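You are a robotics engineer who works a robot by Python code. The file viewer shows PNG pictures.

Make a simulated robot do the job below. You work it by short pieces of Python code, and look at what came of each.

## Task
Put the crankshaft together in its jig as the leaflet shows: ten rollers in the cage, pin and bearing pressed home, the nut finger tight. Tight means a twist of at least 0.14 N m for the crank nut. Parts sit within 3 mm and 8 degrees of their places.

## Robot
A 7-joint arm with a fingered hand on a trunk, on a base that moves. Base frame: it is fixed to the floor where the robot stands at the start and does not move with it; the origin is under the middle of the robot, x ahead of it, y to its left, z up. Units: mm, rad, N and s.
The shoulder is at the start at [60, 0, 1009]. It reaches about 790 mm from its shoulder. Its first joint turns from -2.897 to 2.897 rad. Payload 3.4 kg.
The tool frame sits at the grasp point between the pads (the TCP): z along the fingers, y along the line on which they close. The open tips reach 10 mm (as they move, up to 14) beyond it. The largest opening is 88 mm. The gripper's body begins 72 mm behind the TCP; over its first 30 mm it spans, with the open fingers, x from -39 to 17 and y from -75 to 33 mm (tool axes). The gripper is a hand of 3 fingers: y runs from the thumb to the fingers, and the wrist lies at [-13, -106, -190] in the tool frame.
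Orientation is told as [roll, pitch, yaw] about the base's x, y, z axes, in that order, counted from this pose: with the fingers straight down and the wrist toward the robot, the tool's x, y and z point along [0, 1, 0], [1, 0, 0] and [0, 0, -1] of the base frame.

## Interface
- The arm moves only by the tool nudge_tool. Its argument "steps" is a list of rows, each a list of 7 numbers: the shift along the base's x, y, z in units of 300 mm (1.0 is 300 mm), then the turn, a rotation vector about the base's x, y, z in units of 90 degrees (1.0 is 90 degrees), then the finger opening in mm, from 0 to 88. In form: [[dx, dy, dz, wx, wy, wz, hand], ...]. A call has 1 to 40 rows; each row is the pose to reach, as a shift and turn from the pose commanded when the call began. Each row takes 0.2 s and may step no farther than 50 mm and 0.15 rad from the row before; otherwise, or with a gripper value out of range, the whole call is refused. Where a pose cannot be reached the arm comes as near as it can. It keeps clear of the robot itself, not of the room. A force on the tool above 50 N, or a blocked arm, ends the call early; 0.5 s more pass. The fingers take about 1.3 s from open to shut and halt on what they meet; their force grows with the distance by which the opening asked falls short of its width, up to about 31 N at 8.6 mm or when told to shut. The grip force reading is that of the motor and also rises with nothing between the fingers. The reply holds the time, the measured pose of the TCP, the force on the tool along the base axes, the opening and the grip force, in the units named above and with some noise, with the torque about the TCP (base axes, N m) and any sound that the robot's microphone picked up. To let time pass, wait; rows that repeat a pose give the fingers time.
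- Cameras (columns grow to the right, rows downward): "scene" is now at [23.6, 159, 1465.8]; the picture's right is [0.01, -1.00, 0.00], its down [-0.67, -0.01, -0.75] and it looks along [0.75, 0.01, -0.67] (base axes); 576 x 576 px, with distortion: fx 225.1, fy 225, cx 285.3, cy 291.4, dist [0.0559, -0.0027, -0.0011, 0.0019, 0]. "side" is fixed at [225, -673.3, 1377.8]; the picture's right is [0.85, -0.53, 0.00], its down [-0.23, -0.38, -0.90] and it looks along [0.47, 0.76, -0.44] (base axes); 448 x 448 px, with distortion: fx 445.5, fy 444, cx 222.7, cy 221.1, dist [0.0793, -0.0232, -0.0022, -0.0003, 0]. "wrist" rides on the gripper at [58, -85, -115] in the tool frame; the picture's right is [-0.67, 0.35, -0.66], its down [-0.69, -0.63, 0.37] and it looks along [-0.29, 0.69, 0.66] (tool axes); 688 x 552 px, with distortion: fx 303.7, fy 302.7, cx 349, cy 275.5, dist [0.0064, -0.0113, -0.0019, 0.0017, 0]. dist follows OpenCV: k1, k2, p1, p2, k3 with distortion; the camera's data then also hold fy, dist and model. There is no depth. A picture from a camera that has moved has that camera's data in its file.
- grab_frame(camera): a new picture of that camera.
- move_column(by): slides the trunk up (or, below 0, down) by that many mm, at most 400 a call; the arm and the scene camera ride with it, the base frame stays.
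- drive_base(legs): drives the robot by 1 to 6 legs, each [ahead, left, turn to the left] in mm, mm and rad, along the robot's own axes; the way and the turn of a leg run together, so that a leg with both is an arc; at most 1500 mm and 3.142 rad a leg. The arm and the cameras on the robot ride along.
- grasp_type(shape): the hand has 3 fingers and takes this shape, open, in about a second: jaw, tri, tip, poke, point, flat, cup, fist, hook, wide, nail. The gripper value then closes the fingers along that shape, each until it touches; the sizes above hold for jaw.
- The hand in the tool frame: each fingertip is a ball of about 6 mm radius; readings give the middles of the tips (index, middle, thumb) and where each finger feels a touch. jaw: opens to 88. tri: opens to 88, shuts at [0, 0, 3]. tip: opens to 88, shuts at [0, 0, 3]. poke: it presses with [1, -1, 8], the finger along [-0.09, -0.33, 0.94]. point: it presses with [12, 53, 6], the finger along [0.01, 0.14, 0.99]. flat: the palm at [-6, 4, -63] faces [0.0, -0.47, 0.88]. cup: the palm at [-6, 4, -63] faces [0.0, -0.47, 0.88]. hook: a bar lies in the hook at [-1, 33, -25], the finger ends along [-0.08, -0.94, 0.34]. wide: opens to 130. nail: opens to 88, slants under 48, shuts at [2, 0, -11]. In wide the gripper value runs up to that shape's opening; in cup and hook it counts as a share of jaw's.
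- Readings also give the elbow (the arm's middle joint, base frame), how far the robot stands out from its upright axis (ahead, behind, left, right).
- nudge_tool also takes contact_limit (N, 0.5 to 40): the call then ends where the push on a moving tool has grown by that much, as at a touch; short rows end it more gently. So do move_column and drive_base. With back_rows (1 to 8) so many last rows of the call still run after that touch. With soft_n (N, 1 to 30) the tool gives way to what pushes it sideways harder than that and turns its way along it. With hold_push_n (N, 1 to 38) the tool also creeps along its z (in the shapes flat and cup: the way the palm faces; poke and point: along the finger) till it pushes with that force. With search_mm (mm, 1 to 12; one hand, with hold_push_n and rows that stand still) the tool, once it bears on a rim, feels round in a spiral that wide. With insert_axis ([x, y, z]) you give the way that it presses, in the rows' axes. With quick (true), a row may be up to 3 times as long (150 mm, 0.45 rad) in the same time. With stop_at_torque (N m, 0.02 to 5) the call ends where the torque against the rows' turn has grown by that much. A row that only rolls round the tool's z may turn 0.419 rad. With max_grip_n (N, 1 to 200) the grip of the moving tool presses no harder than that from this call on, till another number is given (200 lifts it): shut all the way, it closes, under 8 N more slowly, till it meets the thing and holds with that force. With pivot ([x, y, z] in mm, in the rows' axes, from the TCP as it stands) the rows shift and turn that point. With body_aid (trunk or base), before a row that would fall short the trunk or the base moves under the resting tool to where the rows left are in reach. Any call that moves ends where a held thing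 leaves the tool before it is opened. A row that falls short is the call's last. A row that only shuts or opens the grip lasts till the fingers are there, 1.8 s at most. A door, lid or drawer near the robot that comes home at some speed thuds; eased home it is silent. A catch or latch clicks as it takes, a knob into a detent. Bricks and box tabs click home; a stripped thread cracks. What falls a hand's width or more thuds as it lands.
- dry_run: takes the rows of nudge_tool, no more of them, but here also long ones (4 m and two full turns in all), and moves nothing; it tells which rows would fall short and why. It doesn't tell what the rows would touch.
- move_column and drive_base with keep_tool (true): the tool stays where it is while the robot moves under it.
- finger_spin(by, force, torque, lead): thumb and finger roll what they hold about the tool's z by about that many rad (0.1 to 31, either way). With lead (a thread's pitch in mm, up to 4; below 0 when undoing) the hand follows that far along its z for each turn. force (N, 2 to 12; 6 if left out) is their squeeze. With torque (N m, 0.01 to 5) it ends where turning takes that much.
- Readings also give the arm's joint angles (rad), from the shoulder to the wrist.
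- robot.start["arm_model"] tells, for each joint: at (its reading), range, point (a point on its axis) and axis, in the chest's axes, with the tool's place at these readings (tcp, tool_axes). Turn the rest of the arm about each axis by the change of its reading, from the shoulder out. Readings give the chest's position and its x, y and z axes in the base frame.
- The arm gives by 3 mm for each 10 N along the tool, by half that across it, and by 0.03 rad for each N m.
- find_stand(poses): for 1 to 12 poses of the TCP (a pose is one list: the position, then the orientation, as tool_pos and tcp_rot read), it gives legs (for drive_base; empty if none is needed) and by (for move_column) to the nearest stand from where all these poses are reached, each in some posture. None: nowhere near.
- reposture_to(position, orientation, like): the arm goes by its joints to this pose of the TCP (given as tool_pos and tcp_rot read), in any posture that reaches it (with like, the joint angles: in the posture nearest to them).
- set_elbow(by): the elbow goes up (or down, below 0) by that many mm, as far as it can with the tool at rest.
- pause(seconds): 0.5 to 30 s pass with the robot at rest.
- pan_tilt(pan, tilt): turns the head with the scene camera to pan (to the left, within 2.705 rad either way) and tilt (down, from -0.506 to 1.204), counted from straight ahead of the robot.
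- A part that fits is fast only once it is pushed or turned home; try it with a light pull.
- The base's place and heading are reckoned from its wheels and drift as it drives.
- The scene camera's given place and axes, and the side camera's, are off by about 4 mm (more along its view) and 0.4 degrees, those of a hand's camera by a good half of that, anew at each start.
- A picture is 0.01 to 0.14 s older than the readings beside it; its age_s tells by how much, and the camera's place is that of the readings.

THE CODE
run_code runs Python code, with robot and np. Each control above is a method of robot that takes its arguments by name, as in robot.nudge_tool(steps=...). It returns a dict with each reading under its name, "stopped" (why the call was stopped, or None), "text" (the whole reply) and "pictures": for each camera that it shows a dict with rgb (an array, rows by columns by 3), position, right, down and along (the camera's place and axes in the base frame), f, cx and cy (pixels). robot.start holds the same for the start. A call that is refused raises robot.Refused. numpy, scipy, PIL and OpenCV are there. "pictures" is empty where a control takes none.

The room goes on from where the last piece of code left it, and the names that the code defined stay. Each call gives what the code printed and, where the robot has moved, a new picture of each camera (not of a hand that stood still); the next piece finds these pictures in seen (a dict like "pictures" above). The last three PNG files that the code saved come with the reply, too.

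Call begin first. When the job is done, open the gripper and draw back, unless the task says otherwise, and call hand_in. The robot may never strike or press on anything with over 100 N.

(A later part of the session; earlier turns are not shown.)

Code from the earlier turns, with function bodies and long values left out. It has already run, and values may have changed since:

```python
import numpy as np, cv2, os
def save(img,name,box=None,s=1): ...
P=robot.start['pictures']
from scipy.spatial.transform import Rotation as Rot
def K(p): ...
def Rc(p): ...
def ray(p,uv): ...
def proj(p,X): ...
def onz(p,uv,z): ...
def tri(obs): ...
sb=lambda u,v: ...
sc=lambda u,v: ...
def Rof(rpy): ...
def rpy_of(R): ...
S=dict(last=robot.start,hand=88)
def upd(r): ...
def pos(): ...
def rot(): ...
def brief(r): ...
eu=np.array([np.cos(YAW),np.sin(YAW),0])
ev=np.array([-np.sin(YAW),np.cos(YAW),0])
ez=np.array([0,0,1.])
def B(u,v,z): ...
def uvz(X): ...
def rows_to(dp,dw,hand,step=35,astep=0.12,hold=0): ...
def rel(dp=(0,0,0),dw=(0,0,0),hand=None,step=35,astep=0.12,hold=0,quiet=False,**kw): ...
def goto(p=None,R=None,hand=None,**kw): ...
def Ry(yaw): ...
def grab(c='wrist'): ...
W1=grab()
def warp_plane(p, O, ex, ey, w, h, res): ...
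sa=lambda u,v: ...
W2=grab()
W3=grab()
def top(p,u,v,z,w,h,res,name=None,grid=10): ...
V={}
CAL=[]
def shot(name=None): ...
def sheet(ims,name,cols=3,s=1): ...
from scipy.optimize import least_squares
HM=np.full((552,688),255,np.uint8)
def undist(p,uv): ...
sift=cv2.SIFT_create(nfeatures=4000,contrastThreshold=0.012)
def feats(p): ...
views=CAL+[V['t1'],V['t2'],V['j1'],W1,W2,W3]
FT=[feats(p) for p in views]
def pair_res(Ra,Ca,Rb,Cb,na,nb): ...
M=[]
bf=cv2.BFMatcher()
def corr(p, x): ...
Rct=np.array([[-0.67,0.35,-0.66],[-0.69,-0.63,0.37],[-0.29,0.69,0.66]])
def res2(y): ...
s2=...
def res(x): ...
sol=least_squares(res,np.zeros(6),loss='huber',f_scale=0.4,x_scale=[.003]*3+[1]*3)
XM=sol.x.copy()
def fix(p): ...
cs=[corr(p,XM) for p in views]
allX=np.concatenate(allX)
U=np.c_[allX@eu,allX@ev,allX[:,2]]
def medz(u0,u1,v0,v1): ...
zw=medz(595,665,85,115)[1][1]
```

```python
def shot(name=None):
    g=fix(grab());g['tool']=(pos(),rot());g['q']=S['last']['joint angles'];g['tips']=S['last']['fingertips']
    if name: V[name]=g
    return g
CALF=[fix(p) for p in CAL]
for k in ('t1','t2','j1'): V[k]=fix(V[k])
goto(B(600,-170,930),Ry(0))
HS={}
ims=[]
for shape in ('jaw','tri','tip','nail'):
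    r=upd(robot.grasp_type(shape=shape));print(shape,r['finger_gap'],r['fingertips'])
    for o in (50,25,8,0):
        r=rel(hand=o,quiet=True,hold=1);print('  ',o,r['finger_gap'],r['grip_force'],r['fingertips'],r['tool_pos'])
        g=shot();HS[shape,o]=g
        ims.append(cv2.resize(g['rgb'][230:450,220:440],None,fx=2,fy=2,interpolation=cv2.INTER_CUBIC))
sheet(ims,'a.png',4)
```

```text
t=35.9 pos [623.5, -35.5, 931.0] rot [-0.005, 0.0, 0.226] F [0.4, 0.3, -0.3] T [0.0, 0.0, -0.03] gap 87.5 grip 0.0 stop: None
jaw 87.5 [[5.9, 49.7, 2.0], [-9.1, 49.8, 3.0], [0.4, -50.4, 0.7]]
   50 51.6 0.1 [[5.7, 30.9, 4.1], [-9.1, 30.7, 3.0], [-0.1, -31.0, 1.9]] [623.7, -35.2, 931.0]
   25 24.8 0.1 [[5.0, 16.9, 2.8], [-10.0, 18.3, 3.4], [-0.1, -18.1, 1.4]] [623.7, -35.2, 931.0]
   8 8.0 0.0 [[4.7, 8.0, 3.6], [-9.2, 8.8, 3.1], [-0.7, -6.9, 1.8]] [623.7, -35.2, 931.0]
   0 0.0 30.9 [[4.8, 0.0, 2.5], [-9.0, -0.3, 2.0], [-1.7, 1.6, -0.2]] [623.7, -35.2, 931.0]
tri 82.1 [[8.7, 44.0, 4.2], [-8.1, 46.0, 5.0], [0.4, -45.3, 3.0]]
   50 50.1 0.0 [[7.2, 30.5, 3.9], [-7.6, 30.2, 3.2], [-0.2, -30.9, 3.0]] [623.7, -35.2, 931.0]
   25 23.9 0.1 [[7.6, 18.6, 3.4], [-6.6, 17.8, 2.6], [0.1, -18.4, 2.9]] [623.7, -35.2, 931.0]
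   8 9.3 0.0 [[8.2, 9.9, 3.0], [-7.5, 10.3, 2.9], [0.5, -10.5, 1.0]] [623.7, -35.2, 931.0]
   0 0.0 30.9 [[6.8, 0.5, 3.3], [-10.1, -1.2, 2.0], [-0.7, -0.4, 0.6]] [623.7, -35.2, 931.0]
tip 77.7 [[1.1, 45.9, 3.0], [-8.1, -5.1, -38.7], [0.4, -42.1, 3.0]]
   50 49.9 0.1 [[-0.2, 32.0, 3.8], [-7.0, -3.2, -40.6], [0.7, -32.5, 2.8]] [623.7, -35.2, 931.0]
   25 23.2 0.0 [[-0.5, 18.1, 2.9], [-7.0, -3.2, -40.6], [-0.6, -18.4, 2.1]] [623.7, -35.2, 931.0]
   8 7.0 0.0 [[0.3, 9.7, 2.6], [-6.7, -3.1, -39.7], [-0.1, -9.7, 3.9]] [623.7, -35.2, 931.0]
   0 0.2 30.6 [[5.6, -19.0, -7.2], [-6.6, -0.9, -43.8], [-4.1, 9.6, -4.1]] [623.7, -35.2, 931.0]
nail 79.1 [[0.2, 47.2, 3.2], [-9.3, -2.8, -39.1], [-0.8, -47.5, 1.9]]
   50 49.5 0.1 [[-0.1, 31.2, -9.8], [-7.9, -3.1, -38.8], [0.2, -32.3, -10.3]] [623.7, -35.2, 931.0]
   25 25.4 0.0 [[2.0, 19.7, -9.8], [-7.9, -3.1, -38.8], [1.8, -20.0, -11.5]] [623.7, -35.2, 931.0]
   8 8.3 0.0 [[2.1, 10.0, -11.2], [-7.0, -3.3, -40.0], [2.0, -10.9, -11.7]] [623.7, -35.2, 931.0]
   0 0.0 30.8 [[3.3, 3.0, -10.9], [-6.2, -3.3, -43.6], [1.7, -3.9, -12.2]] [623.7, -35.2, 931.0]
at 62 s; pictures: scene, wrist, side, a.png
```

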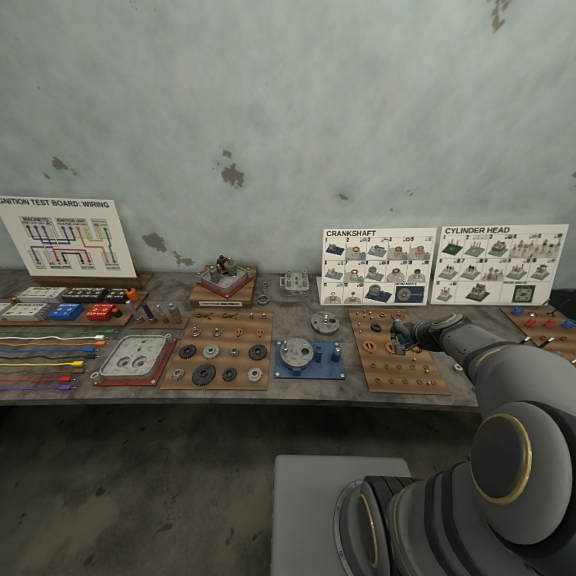

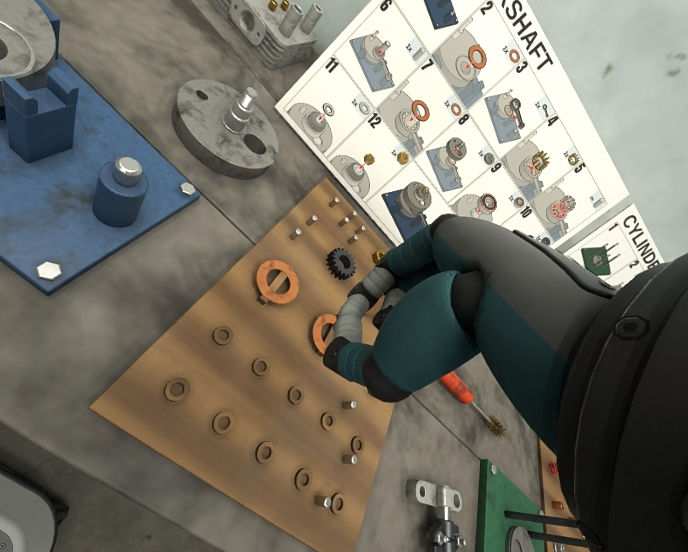

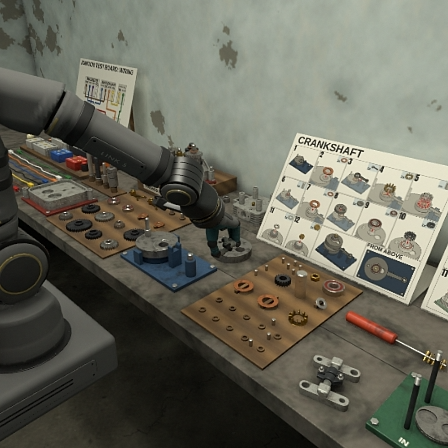

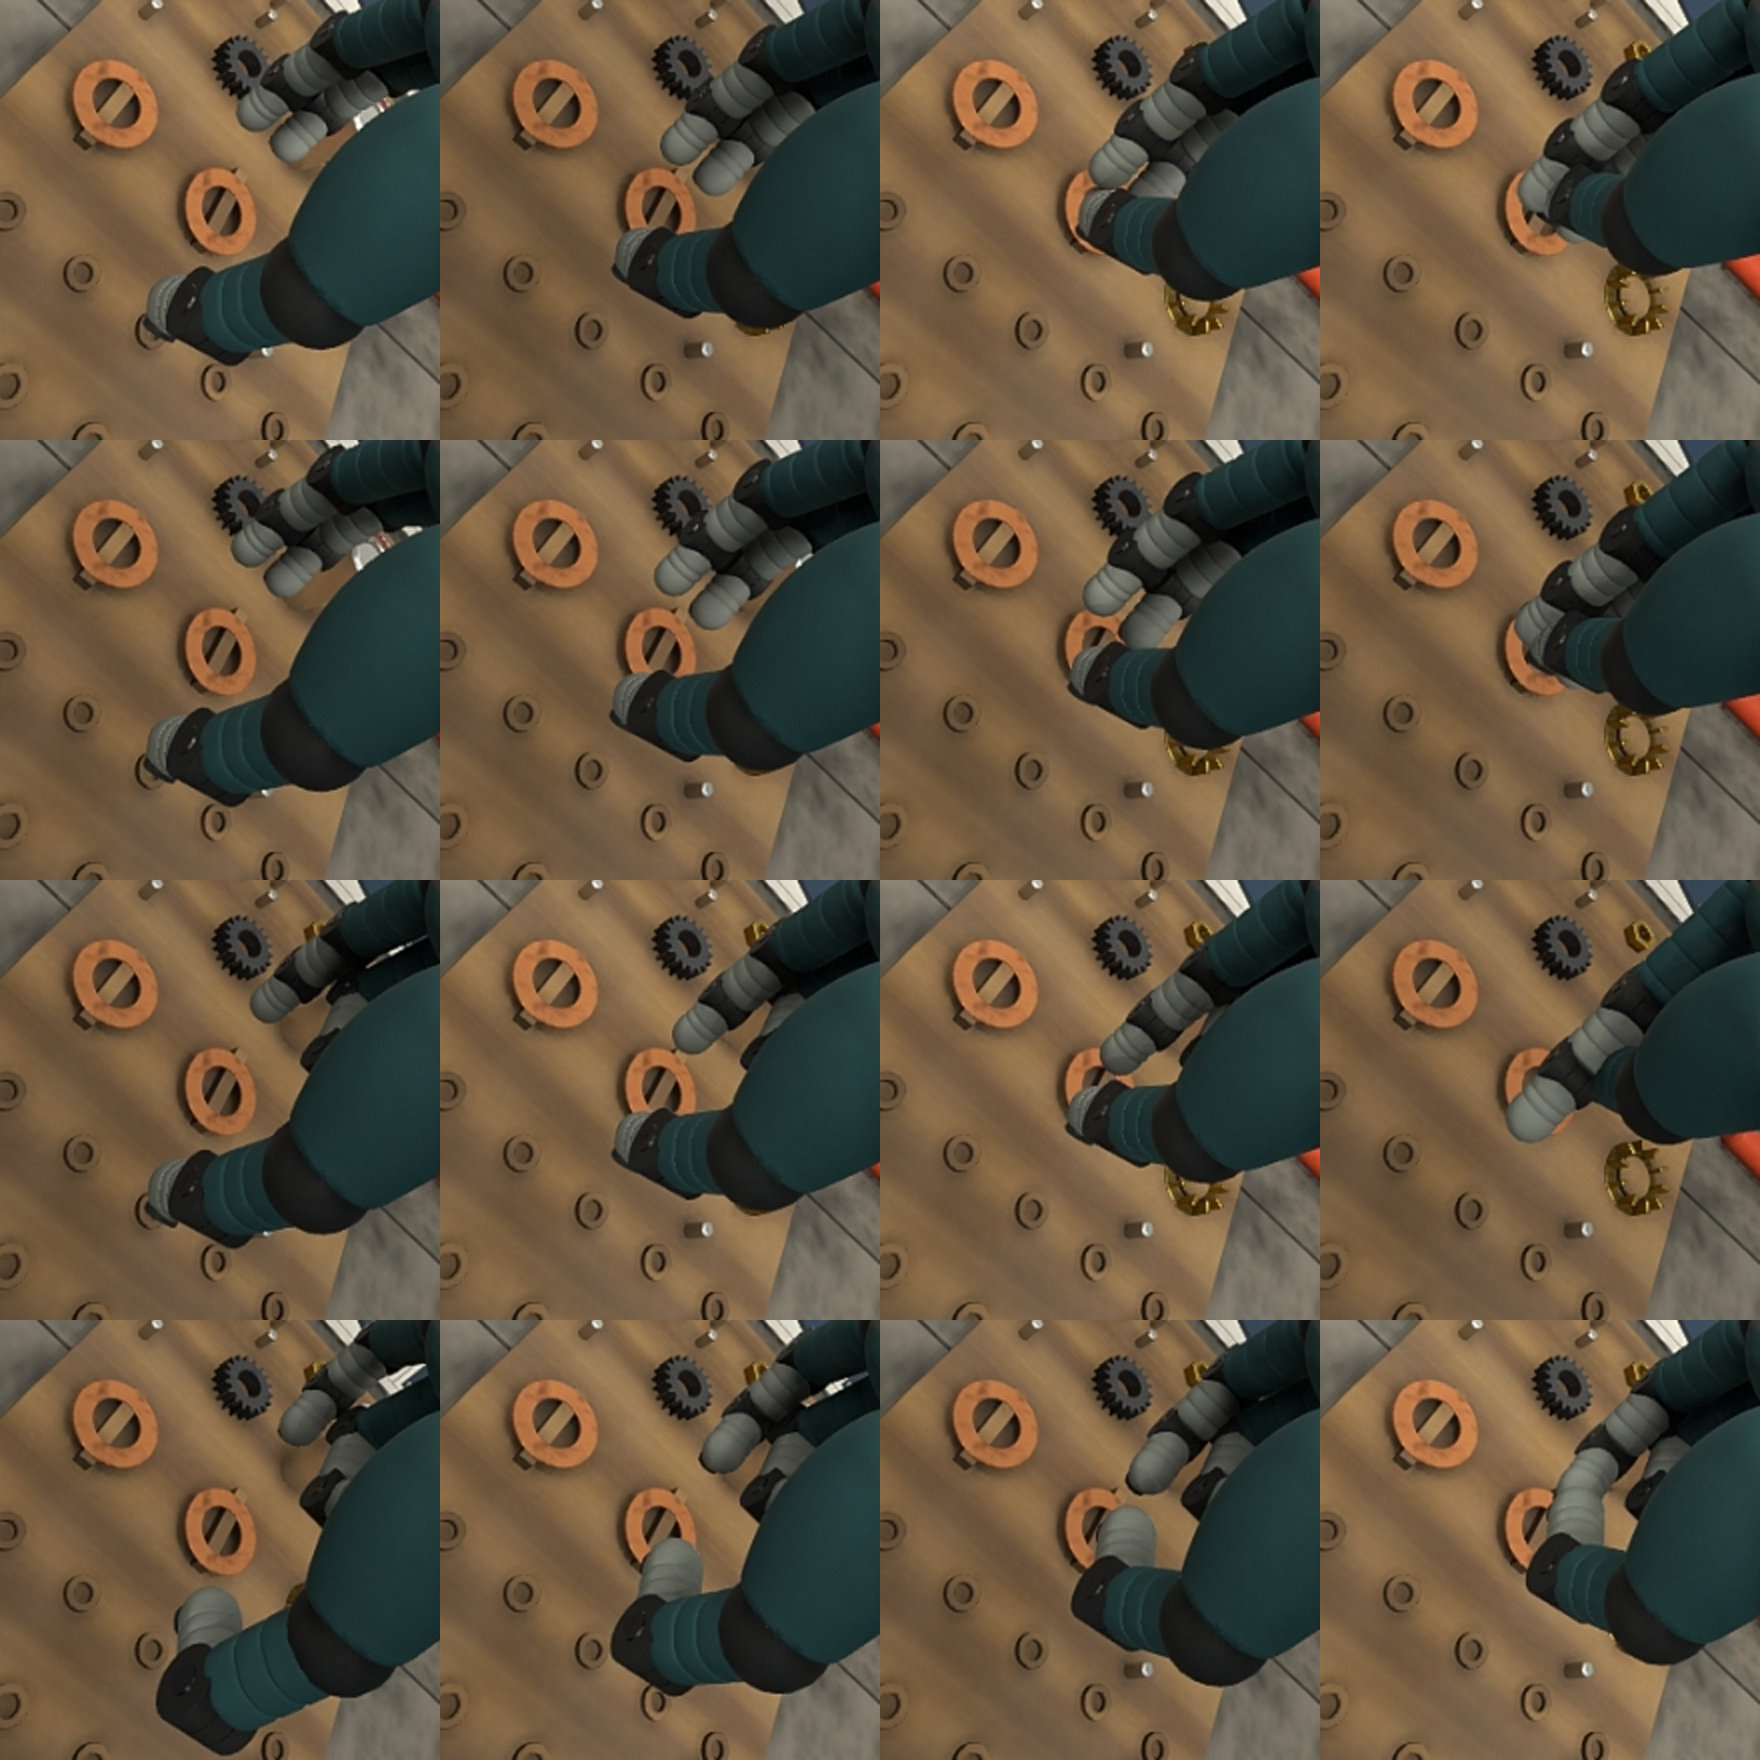

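```python
rel(hand=60,quiet=True)
r=upd(robot.grasp_type(shape='jaw'));S['hand']=88
TV=[]
for (u,v,z,yaw) in [(700,-220,890,0),(740,-290,895,0),(660,-350,890,0),(760,-360,895,-0.2),(810,-300,895,-0.2),(830,-210,890,-0.2),(800,-130,895,0.4),(760,-130,895,-0.7)]:
    r=goto(B(u,v,z),Ry(yaw),hold=2);TV.append(shot())
sheet([c['rgb'] for c in TV],'a.png',3,0.9)
```

```text
t=66.0 pos [730.5, -56.7, 889.7] rot [0.004, -0.002, 0.216] F [0.4, 0.2, 0.6] T [0.01, -0.03, -0.02] gap 85.3 grip 0.0 stop: None
t=67.0 pos [786.6, -118.5, 896.4] rot [0.004, 0.001, 0.227] F [1.1, 0.1, 0.2] T [0.0, 0.05, -0.03] gap 85.3 grip 0.0 stop: None
t=68.1 pos [723.0, -194.0, 888.5] rot [0.002, -0.002, 0.228] F [-0.4, -0.7, -0.1] T [0.03, 0.01, 0.04] gap 85.3 grip 0.1 stop: None
t=69.3 pos [818.4, -182.7, 894.3] rot [-0.004, 0.007, 0.02] F [0.0, -0.7, -0.4] T [0.01, -0.01, 0.02] gap 85.3 grip 0.0 stop: None
t=70.4 pos [857.5, -113.4, 894.0] rot [-0.007, -0.002, 0.022] F [-0.6, 0.2, 0.4] T [0.01, 0.02, 0.01] gap 85.3 grip 0.0 stop: None
t=72.0 pos [855.4, -20.3, 892.0] rot [0.006, -0.001, 0.027] F [0.4, 0.2, -0.9] T [-0.04, -0.05, -0.05] gap 85.3 grip 0.0 stop: None
t=73.5 pos [810.0, 52.4, 896.2] rot [0.002, 0.001, 0.624] F [-0.1, 0.1, 0.1] T [-0.01, 0.0, -0.02] gap 85.3 grip 0.0 stop: None
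t=76.4 pos [768.8, 43.7, 892.0] rot [-0.002, -0.002, -0.475] F [0.1, 0.1, -0.5] T [0.01, -0.01, -0.02] gap 85.3 grip 0.0 stop: None
at 76 s; pictures: scene, wrist, side, a.png
```

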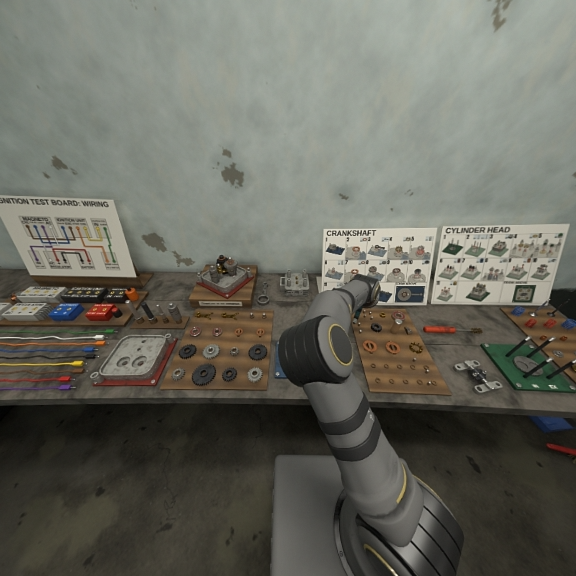

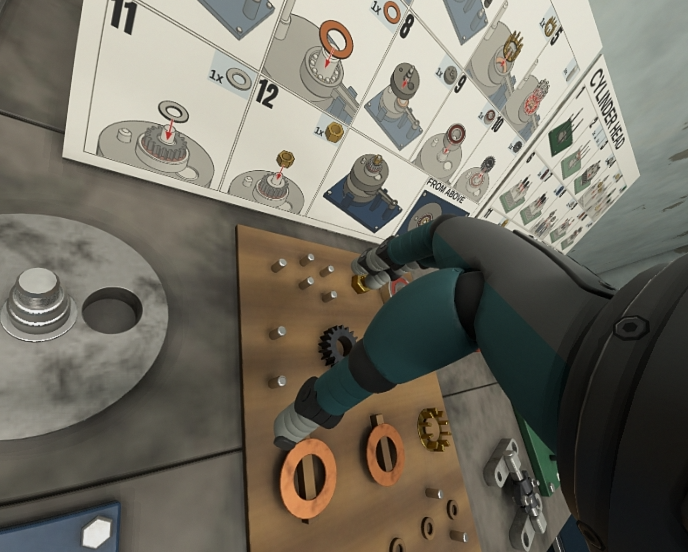

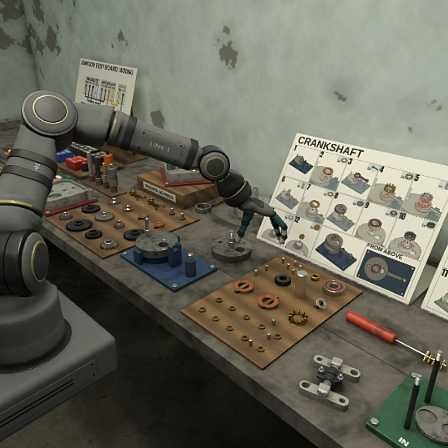

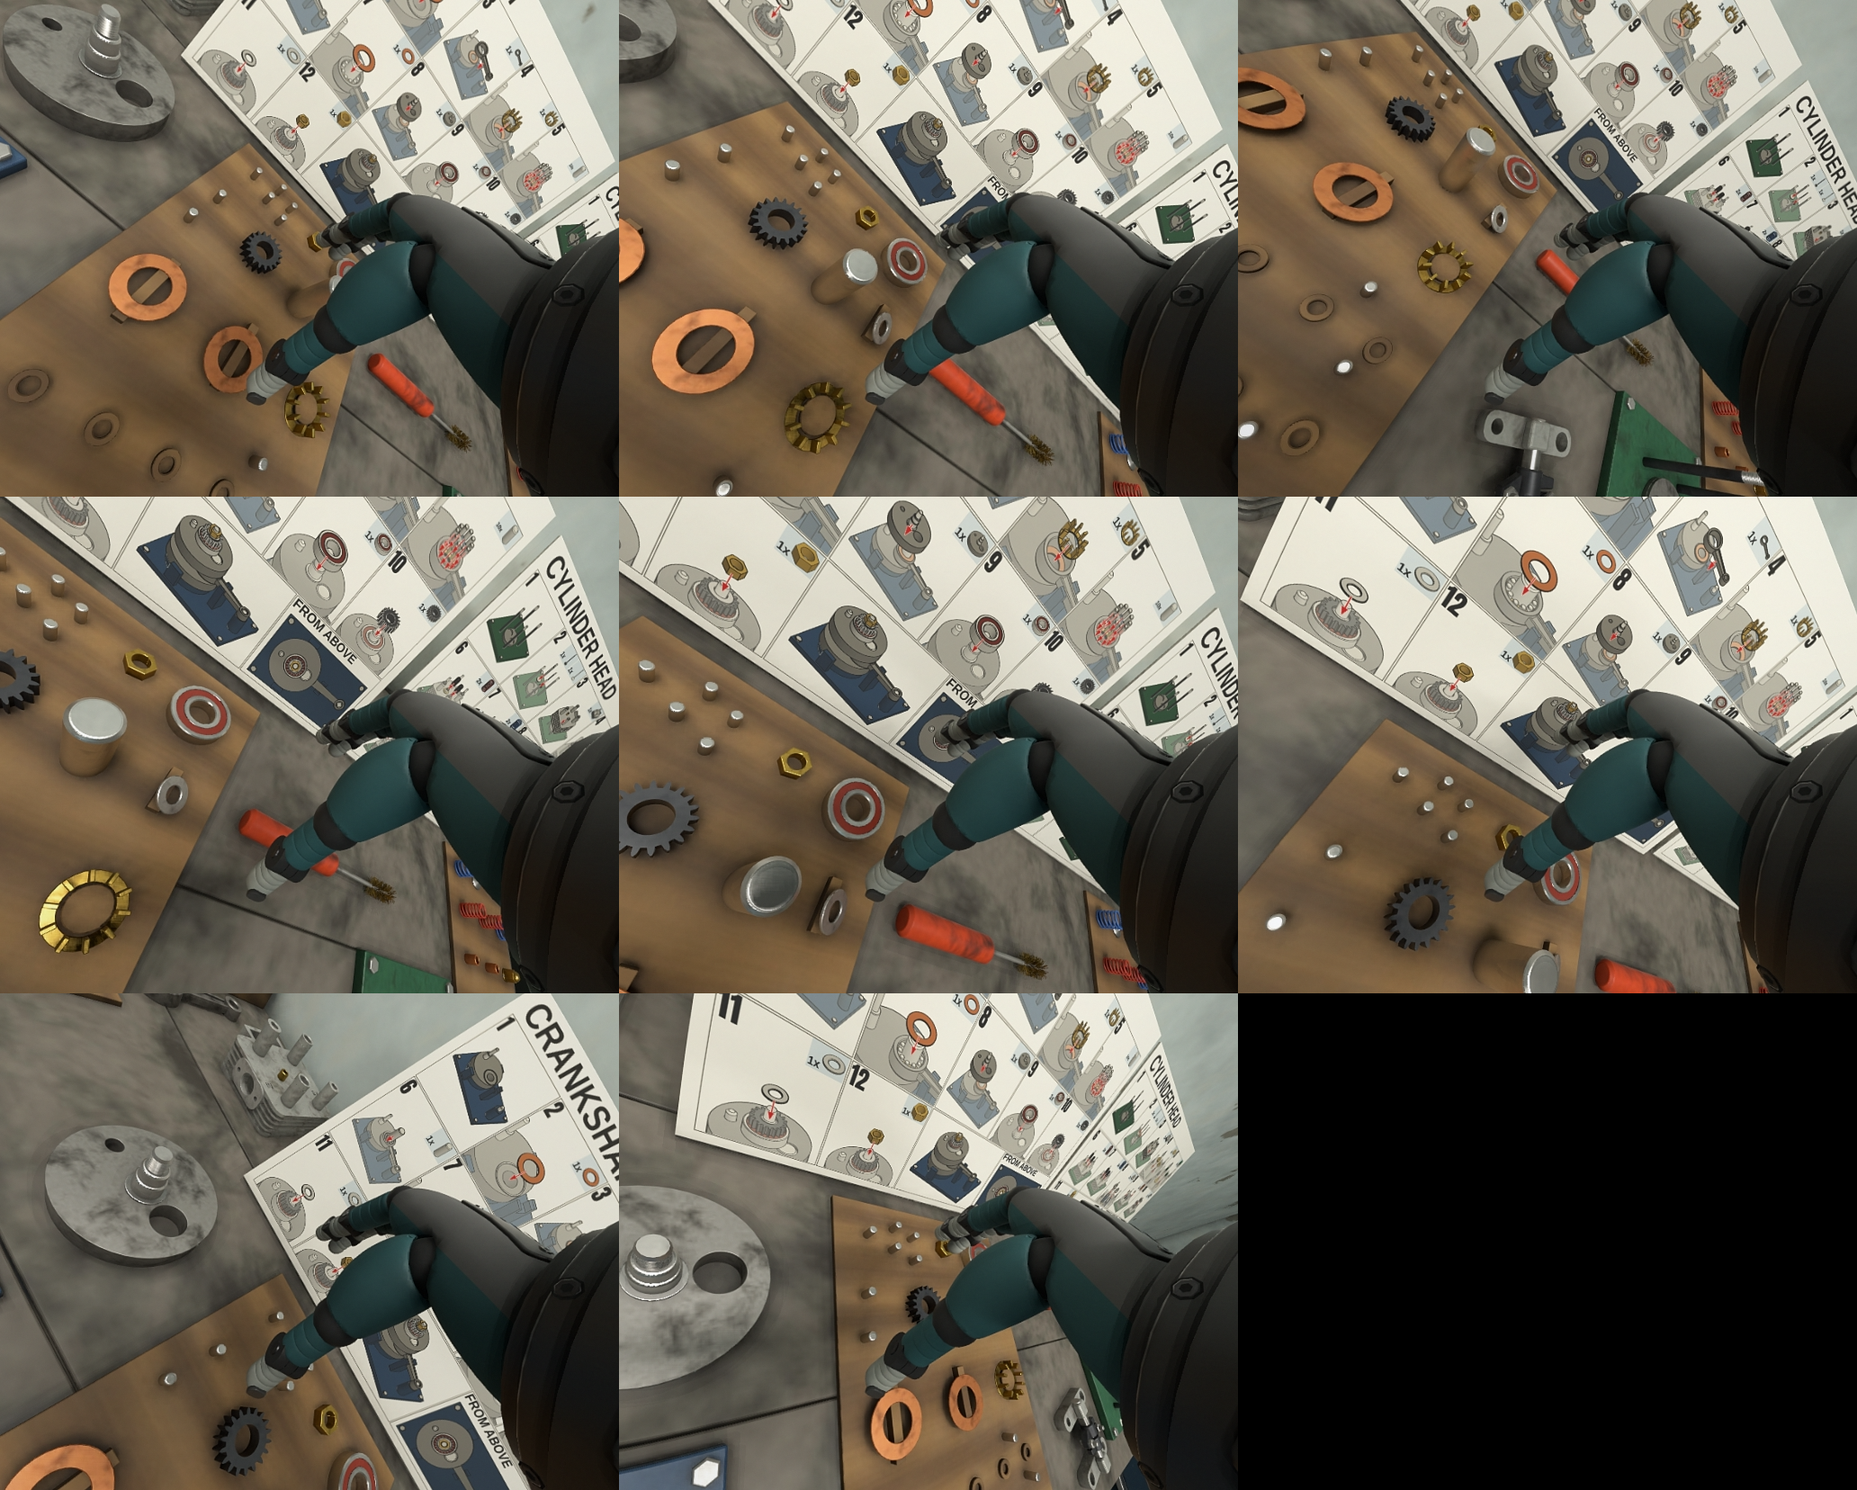

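```python
from scipy.ndimage import map_coordinates, gaussian_filter, gaussian_filter1d
def projn(p,X):
    Y=(np.asarray(X,float)-p['position'])@Rc(p).T
    z=np.maximum(Y[...,2],1e-3);x=Y[...,0]/z;y=Y[...,1]/z
    k1,k2,p1,p2,k3=p['dist'];r2=x*x+y*y;rad=1+k1*r2+k2*r2*r2
    return np.stack([(x*rad+2*p1*x*y+p2*(r2+2*x*x))*p['f']+p['cx'],(y*rad+p1*(r2+2*y*y)+2*p2*x*y)*p['fy']+p['cy']],-1)
def circ(c,r,th,tilt=(0,0),dz=0):
    Rt=Rot.from_rotvec(tilt[0]*eu+tilt[1]*ev).as_matrix()
    return B(*c)+(r*np.cos(th)[:,None]*eu+r*np.sin(th)[:,None]*ev+dz*ez)@Rt.T
def chan(p,mode):
    a=p['rgb'].astype(np.float32)
    if mode=='gray': return a.mean(2)
    if mode=='red': return a[...,0]-a[...,1]
    if mode=='R': return a[...,0]
    if mode=='blue': return a[...,2]
    if mode=='yel': return a[...,1]-a[...,2]
    if mode=='bmr': return a[...,2]-a[...,0]
def fitc(ps,c,rings,mode='gray',freez=True,freer=True,freetilt=False,tilt=(0,0),wins=(5,3,2,1.5),mask=True,n=72,show=None,thr=2.0,verbose=True):
    # rings: list of (r,polarity[,dz[,arc]]): polarity +1 = brighter inside, -1 = darker inside, 0 = either; arc 'far'/'near'/None
    x=np.r_[c,tilt,[g[0] for g in rings]].astype(float)
    free=[0,1]+([2] if freez else [])+([3,4] if freetilt else [])+([5+i for i in range(len(rings))] if freer else [])
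    th=np.linspace(0,2*np.pi,n,endpoint=False);ims=[gaussian_filter(chan(p,mode),0.5) for p in ps]
    for w in wins:
        obs=[]
        for k,p in enumerate(ps):
            for j,g in enumerate(rings):
                dz=g[2] if len(g)>2 else 0; arc=g[3] if len(g)>3 else None
                a=projn(p,circ(x[:3],x[5+j],th,x[3:5],dz));t=projn(p,circ(x[:3],x[5+j],th+.01,x[3:5],dz))-a
                nn=np.c_[t[:,1],-t[:,0]];nn/=np.linalg.norm(nn,axis=1)[:,None]
                nn*=np.sign(np.sum(nn*(a-a.mean(0)),1))[:,None]
                s=np.arange(-w-1,w+1.01,0.125);q=a[:,None]+s[None,:,None]*nn[:,None]
                I=map_coordinates(ims[k],[q[...,1],q[...,0]],order=1,mode='nearest')
                G=-gaussian_filter1d(I,3,axis=1,order=1)*8
                G=G*g[1] if g[1] else abs(G)
                G[:,:8]=0;G[:,-8:]=0
                b=G.argmax(1);ok=(G.max(1)>thr)&(b>8)&(b<len(s)-9)&(a[:,0]>3)&(a[:,0]<684)&(a[:,1]>3)&(a[:,1]<548)
                if mask is not False:
                    mk=HM if mask is True else mask
                    ok&=mk[np.clip(a[:,1].astype(int),0,551),np.clip(a[:,0].astype(int),0,687)]>0
                if arc is not None:
                    if isinstance(arc,str):
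                        d=uvz(p['position'])[:2]-x[:2];d/=np.linalg.norm(d);cs_=np.cos(th)*d[0]+np.sin(th)*d[1]
                        ok&=(cs_>-0.0) if arc=='near' else (cs_<0.0)
                    else: ok&=arc(th)
                obs.append((k,j,dz,th[ok],(a+s[b][:,None]*nn)[ok],nn[ok]))
        def f(y):
            z=x.copy();z[free]=y
            return np.concatenate([np.sum((projn(ps[k],circ(z[:3],z[5+j],t,z[3:5],dz))-e)*nn,1) for k,j,dz,t,e,nn in obs])
        so=least_squares(f,x[free],loss='cauchy',f_scale=max(0.25,w/8));x[free]=so.x
    if verbose: print('c',x[:3],'tilt',np.degrees(x[3:5]),'dia',2*x[5:],'n',len(so.fun),'med %.2f'%np.median(abs(so.fun)))
    if show: sheet([overlay(p,[circ(x[:3],x[5+j],th,x[3:5],g[2] if len(g)>2 else 0) for j,g in enumerate(rings)]) for p in ps],show,min(3,len(ps)))
    return x
def overlay(p,curves,size=480,pad=1.5,ctr=None,half=None):
    qs=[projn(p,c) for c in curves];A=np.concatenate(qs)
    if ctr is None: ctr=(A.max(0)+A.min(0))/2
    if half is None: half=max((A.max(0)-A.min(0)).max()/2*pad,14)
    s=size/2/half
    Mx=np.array([[s,0,size/2-s*ctr[0]],[0,s,size/2-s*ctr[1]]])
    im=cv2.warpAffine(p['rgb'],Mx,(size,size),flags=cv2.INTER_CUBIC)
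    for q in qs:
        for a in (q-ctr)*s+size/2: cv2.circle(im,(int(round(a[0])),int(round(a[1]))),1,(0,255,0),-1)
    return im
def look(p,c,half=30,size=480): return overlay(p,[B(*c)[None]+1e3*ez*0],size=size,half=half)
print('hole');xh=fitc(CALF,(634.3,67.2,850),[(12.3,-1)])
for p in CALF: fitc([p],xh[:3],[(xh[5],-1)],freez=False)
sheet([top(p,700,-230,812,260,340,2.2,grid=20) for p in (V['t1'],V['t2'],TV[1])],'a.png',3)
```

```text
hole
c [634.16  67.37 849.7 ] tilt [0. 0.] dia [24.73] n 710 med 0.38
c [634.39  67.2  849.7 ] tilt [0. 0.] dia [24.75] n 72 med 0.12
c [634.13  67.5  849.7 ] tilt [0. 0.] dia [24.67] n 72 med 0.12
c [634.45  67.72 849.7 ] tilt [0. 0.] dia [24.81] n 72 med 0.11
c [634.15  67.34 849.7 ] tilt [0. 0.] dia [24.75] n 72 med 0.12
c [633.09  67.65 849.7 ] tilt [0. 0.] dia [24.6] n 72 med 0.12
c [633.95  67.22 849.7 ] tilt [0. 0.] dia [24.7] n 72 med 0.12
c [633.7   68.24 849.7 ] tilt [0. 0.] dia [24.69] n 72 med 0.11
c [634.79  67.49 849.7 ] tilt [0. 0.] dia [24.54] n 72 med 0.12
c [634.76  67.63 849.7 ] tilt [0. 0.] dia [24.64] n 72 med 0.12
c [633.86  67.21 849.7 ] tilt [0. 0.] dia [24.65] n 72 med 0.12
at 76 s; pictures: a.png
```

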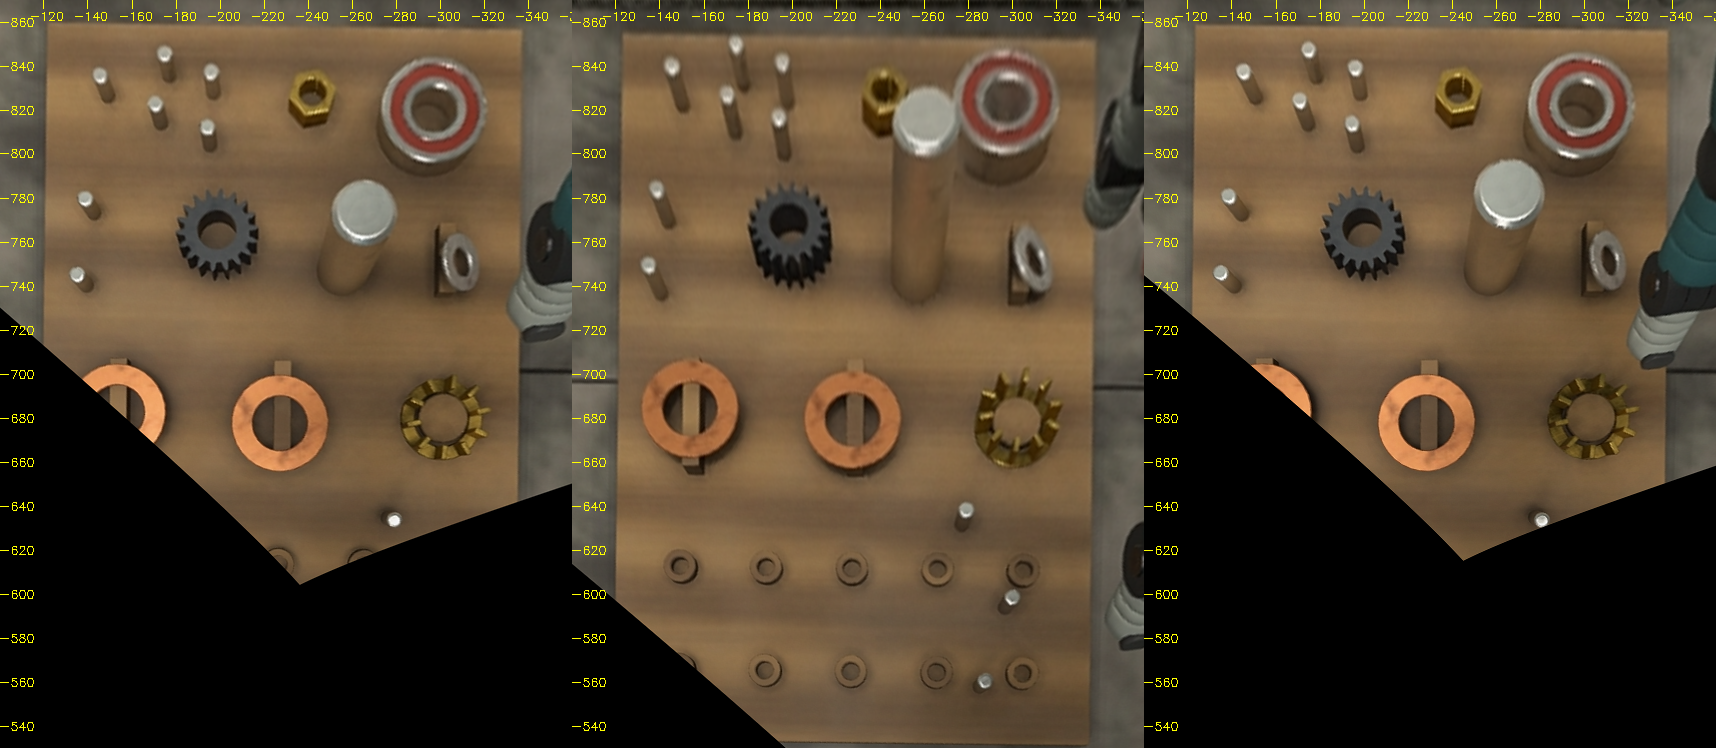

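```python
xw1=fitc([TV[0],TV[7],V['t2'],TV[2]],(681,-154,816),[(21,1),(12.4,-1)],mode='red',freetilt=True,wins=(8,5,3,2))
xw2=fitc([TV[1],V['t1'],V['t2'],TV[2],TV[7]],(677,-227,816),[(21,1),(12.4,-1)],mode='red',freetilt=True,wins=(8,5,3,2))
th=np.linspace(0,2*np.pi,40,endpoint=False)
def cv_(x): return [circ(x[:3],r,th,x[3:5]) for r in x[5:]]
sheet([overlay(p,cv_(xw1)) for p in (TV[0],TV[7],V['t2'])]+[overlay(p,cv_(xw2)) for p in (TV[1],TV[2],TV[7])],'a.png',3)
def look(p,c,half=30,size=480): return overlay(p,[B(*c)[None]],size=size,half=half,ctr=projn(p,B(*c)))
sheet([look(p,(750,-305,815),45) for p in (TV[1],TV[3],TV[4])]+[look(p,(678,-300,812),62) for p in (TV[1],TV[3],TV[2])],'b.png',3)
```

```text
c [ 682.9  -154.06  813.38] tilt [0.4  0.74] dia [43.97 24.66] n 500 med 0.31
c [ 677.86 -227.66  813.68] tilt [0.11 0.04] dia [43.36 24.44] n 701 med 0.37
at 76 s; pictures: a.png, b.png
```

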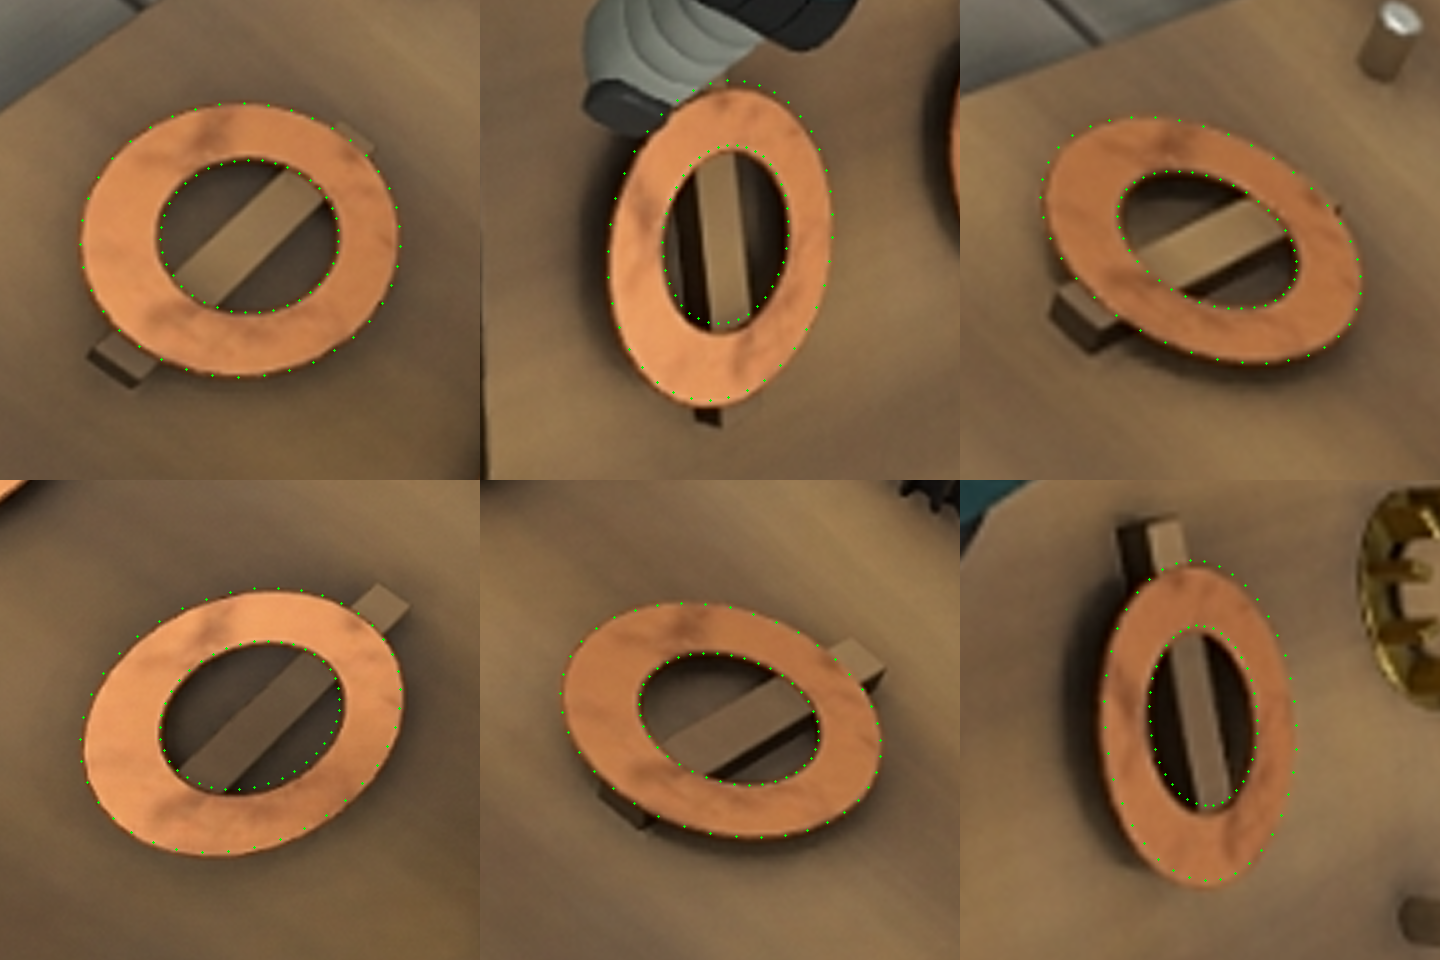

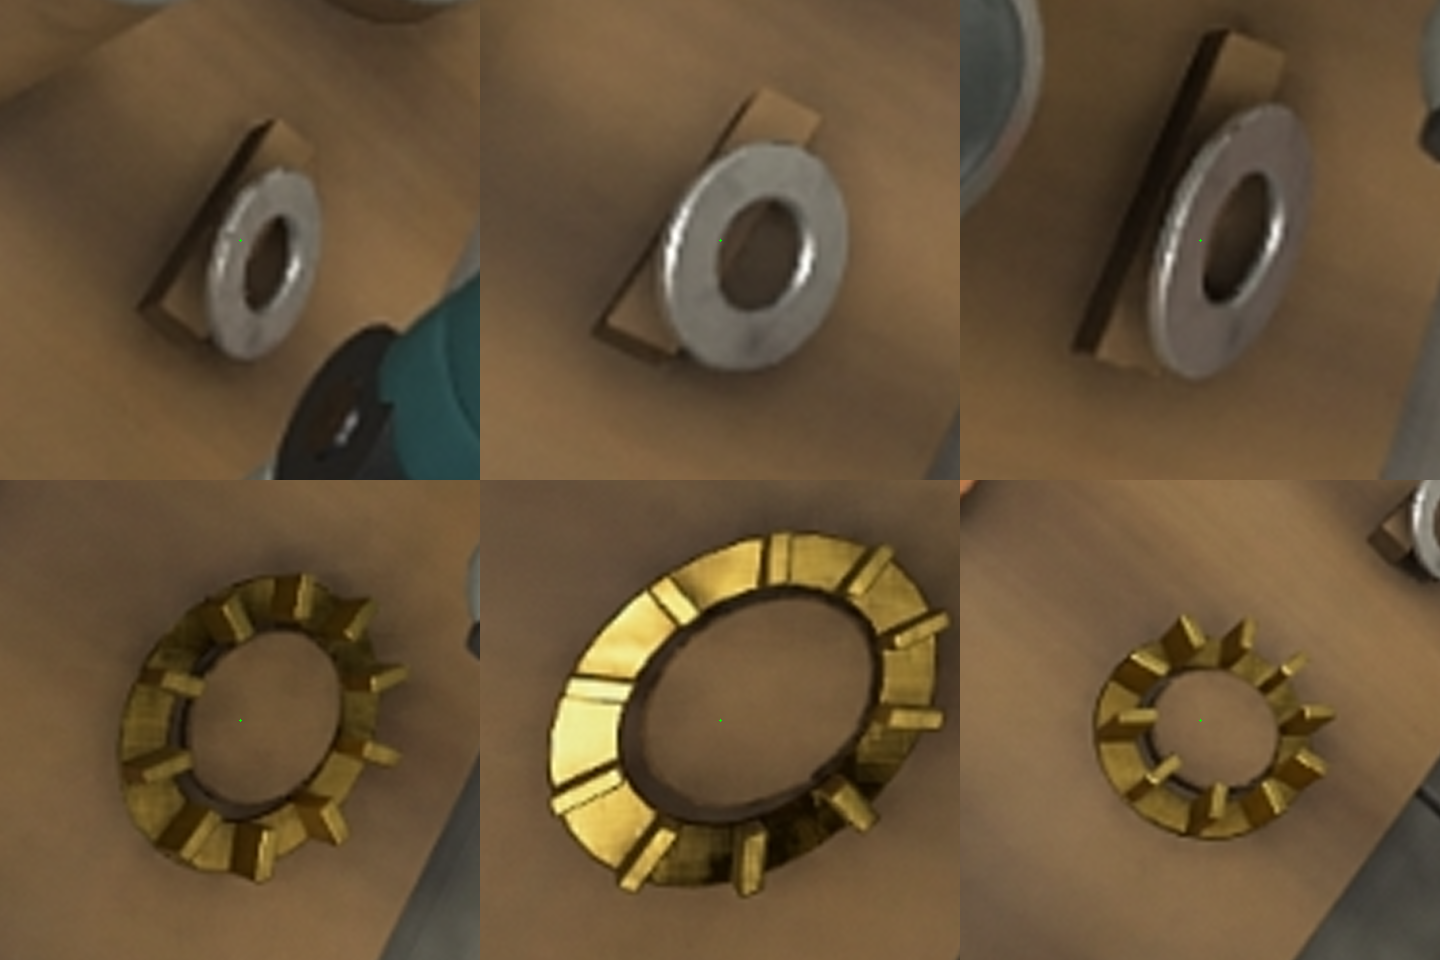

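```python
def peak(p,X,w=7):
    q=projn(p,X);a=cv2.resize(p['rgb'][...,2].astype(np.float32),None,fx=1,fy=1)
    x0,y0=int(round(q[0])),int(round(q[1]))
    if not(w+2<x0<686-w and w+2<y0<550-w) or HM[y0,x0]==0: return None
    for it in range(3):
        s=a[y0-w:y0+w+1,x0-w:x0+w+1];m=np.clip(s-(np.percentile(s,20)+s.max())/2.2,0,None)>0
        yy,xx=np.nonzero(m);c=np.array([xx.mean()+x0-w,yy.mean()+y0-w]);x0,y0=int(round(c[0])),int(round(c[1]))
        if not(w<x0<687-w and w<y0<551-w): return None
    return c
RL0=[(634,-279),(594,-298),(558,-285),(740,-139),(774,-143),(828,-149),(815,-173),(838,-177),(829,-196),(805,-195)]
RL=[]
for u,v in RL0:
    ob=[]
    for p in [V['t1'],V['t2']]+TV:
        c=peak(p,B(u,v,818),9)
        if c is not None and np.linalg.norm(B(u,v,818)-p['position'])<290: ob.append((p,c))
    X,e=tri(ob);RL.append(uvz(X));print(uvz(X),e)
sheet([look(TV[2],(634,-279,812),22),look(TV[0],(740,-139,812),22),look(TV[1],(740,-139,812),22),look(TV[1],(774,-143,812),22),look(V['t2'],(558,-285,812),22),look(TV[4],(815,-173,812),22)],'a.png',3)
print('FL',uvz(tri([(V['t2'],(434/2-.25,993/2-.25)),(V['t2'],(434/2-.25,993/2-.25))][:1]+[(fix(CAL[5]),(0,0))][:0]+[(P['side'],sb(612,756))])[0]))
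print('BR',uvz(tri([(V['t1'],(673/2-.25,629/2-.25)),(TV[4],((909-619)/.9,(788-497)/.9)),(TV[3],(260/.9,(714-497)/.9))])[0]))
xc=fitc([TV[1],TV[3],TV[2],V['t1']],(679.5,-302,808),[(18.3,1)],mode='yel',show='b.png',wins=(6,4,2,2))
```

```text
[ 597.42 -219.69  996.32] [52.05, 59.84, 51.69, 71.36, 92.16]
[ 595.71 -298.04  818.64] [0.12, 0.12]
[ 502.27 -224.98 1117.94] [0.0]
[ 742.51 -137.03  817.8 ] [0.31, 0.8, 0.91, 1.07, 1.11, 2.03, 0.76]
[ 776.74 -140.43  817.25] [0.16, 0.67, 0.78, 1.0, 0.55, 0.95]
[ 832.15 -147.25  817.15] [0.41, 0.51, 0.42, 1.39, 0.69, 1.04]
[ 819.42 -171.94  817.34] [0.15, 0.56, 0.4, 0.59, 1.12, 1.18]
[ 841.78 -175.88  817.46] [0.5, 0.41, 0.53, 1.34, 1.26]
[ 833.71 -196.3   817.2 ] [0.39, 0.81, 0.46, 0.77, 1.9, 1.12]
[ 808.7 -194.9  817.5] [0.31, 0.48, 0.81, 0.49, 0.85, 1.64, 0.66]
FL [ 531.17 -337.1   802.2 ]
BR [ 865.07 -342.87  800.7 ]
c [ 680.52 -302.95  805.65] tilt [0. 0.] dia [37.4] n 219 med 0.28
at 76 s; pictures: a.png, b.png
```

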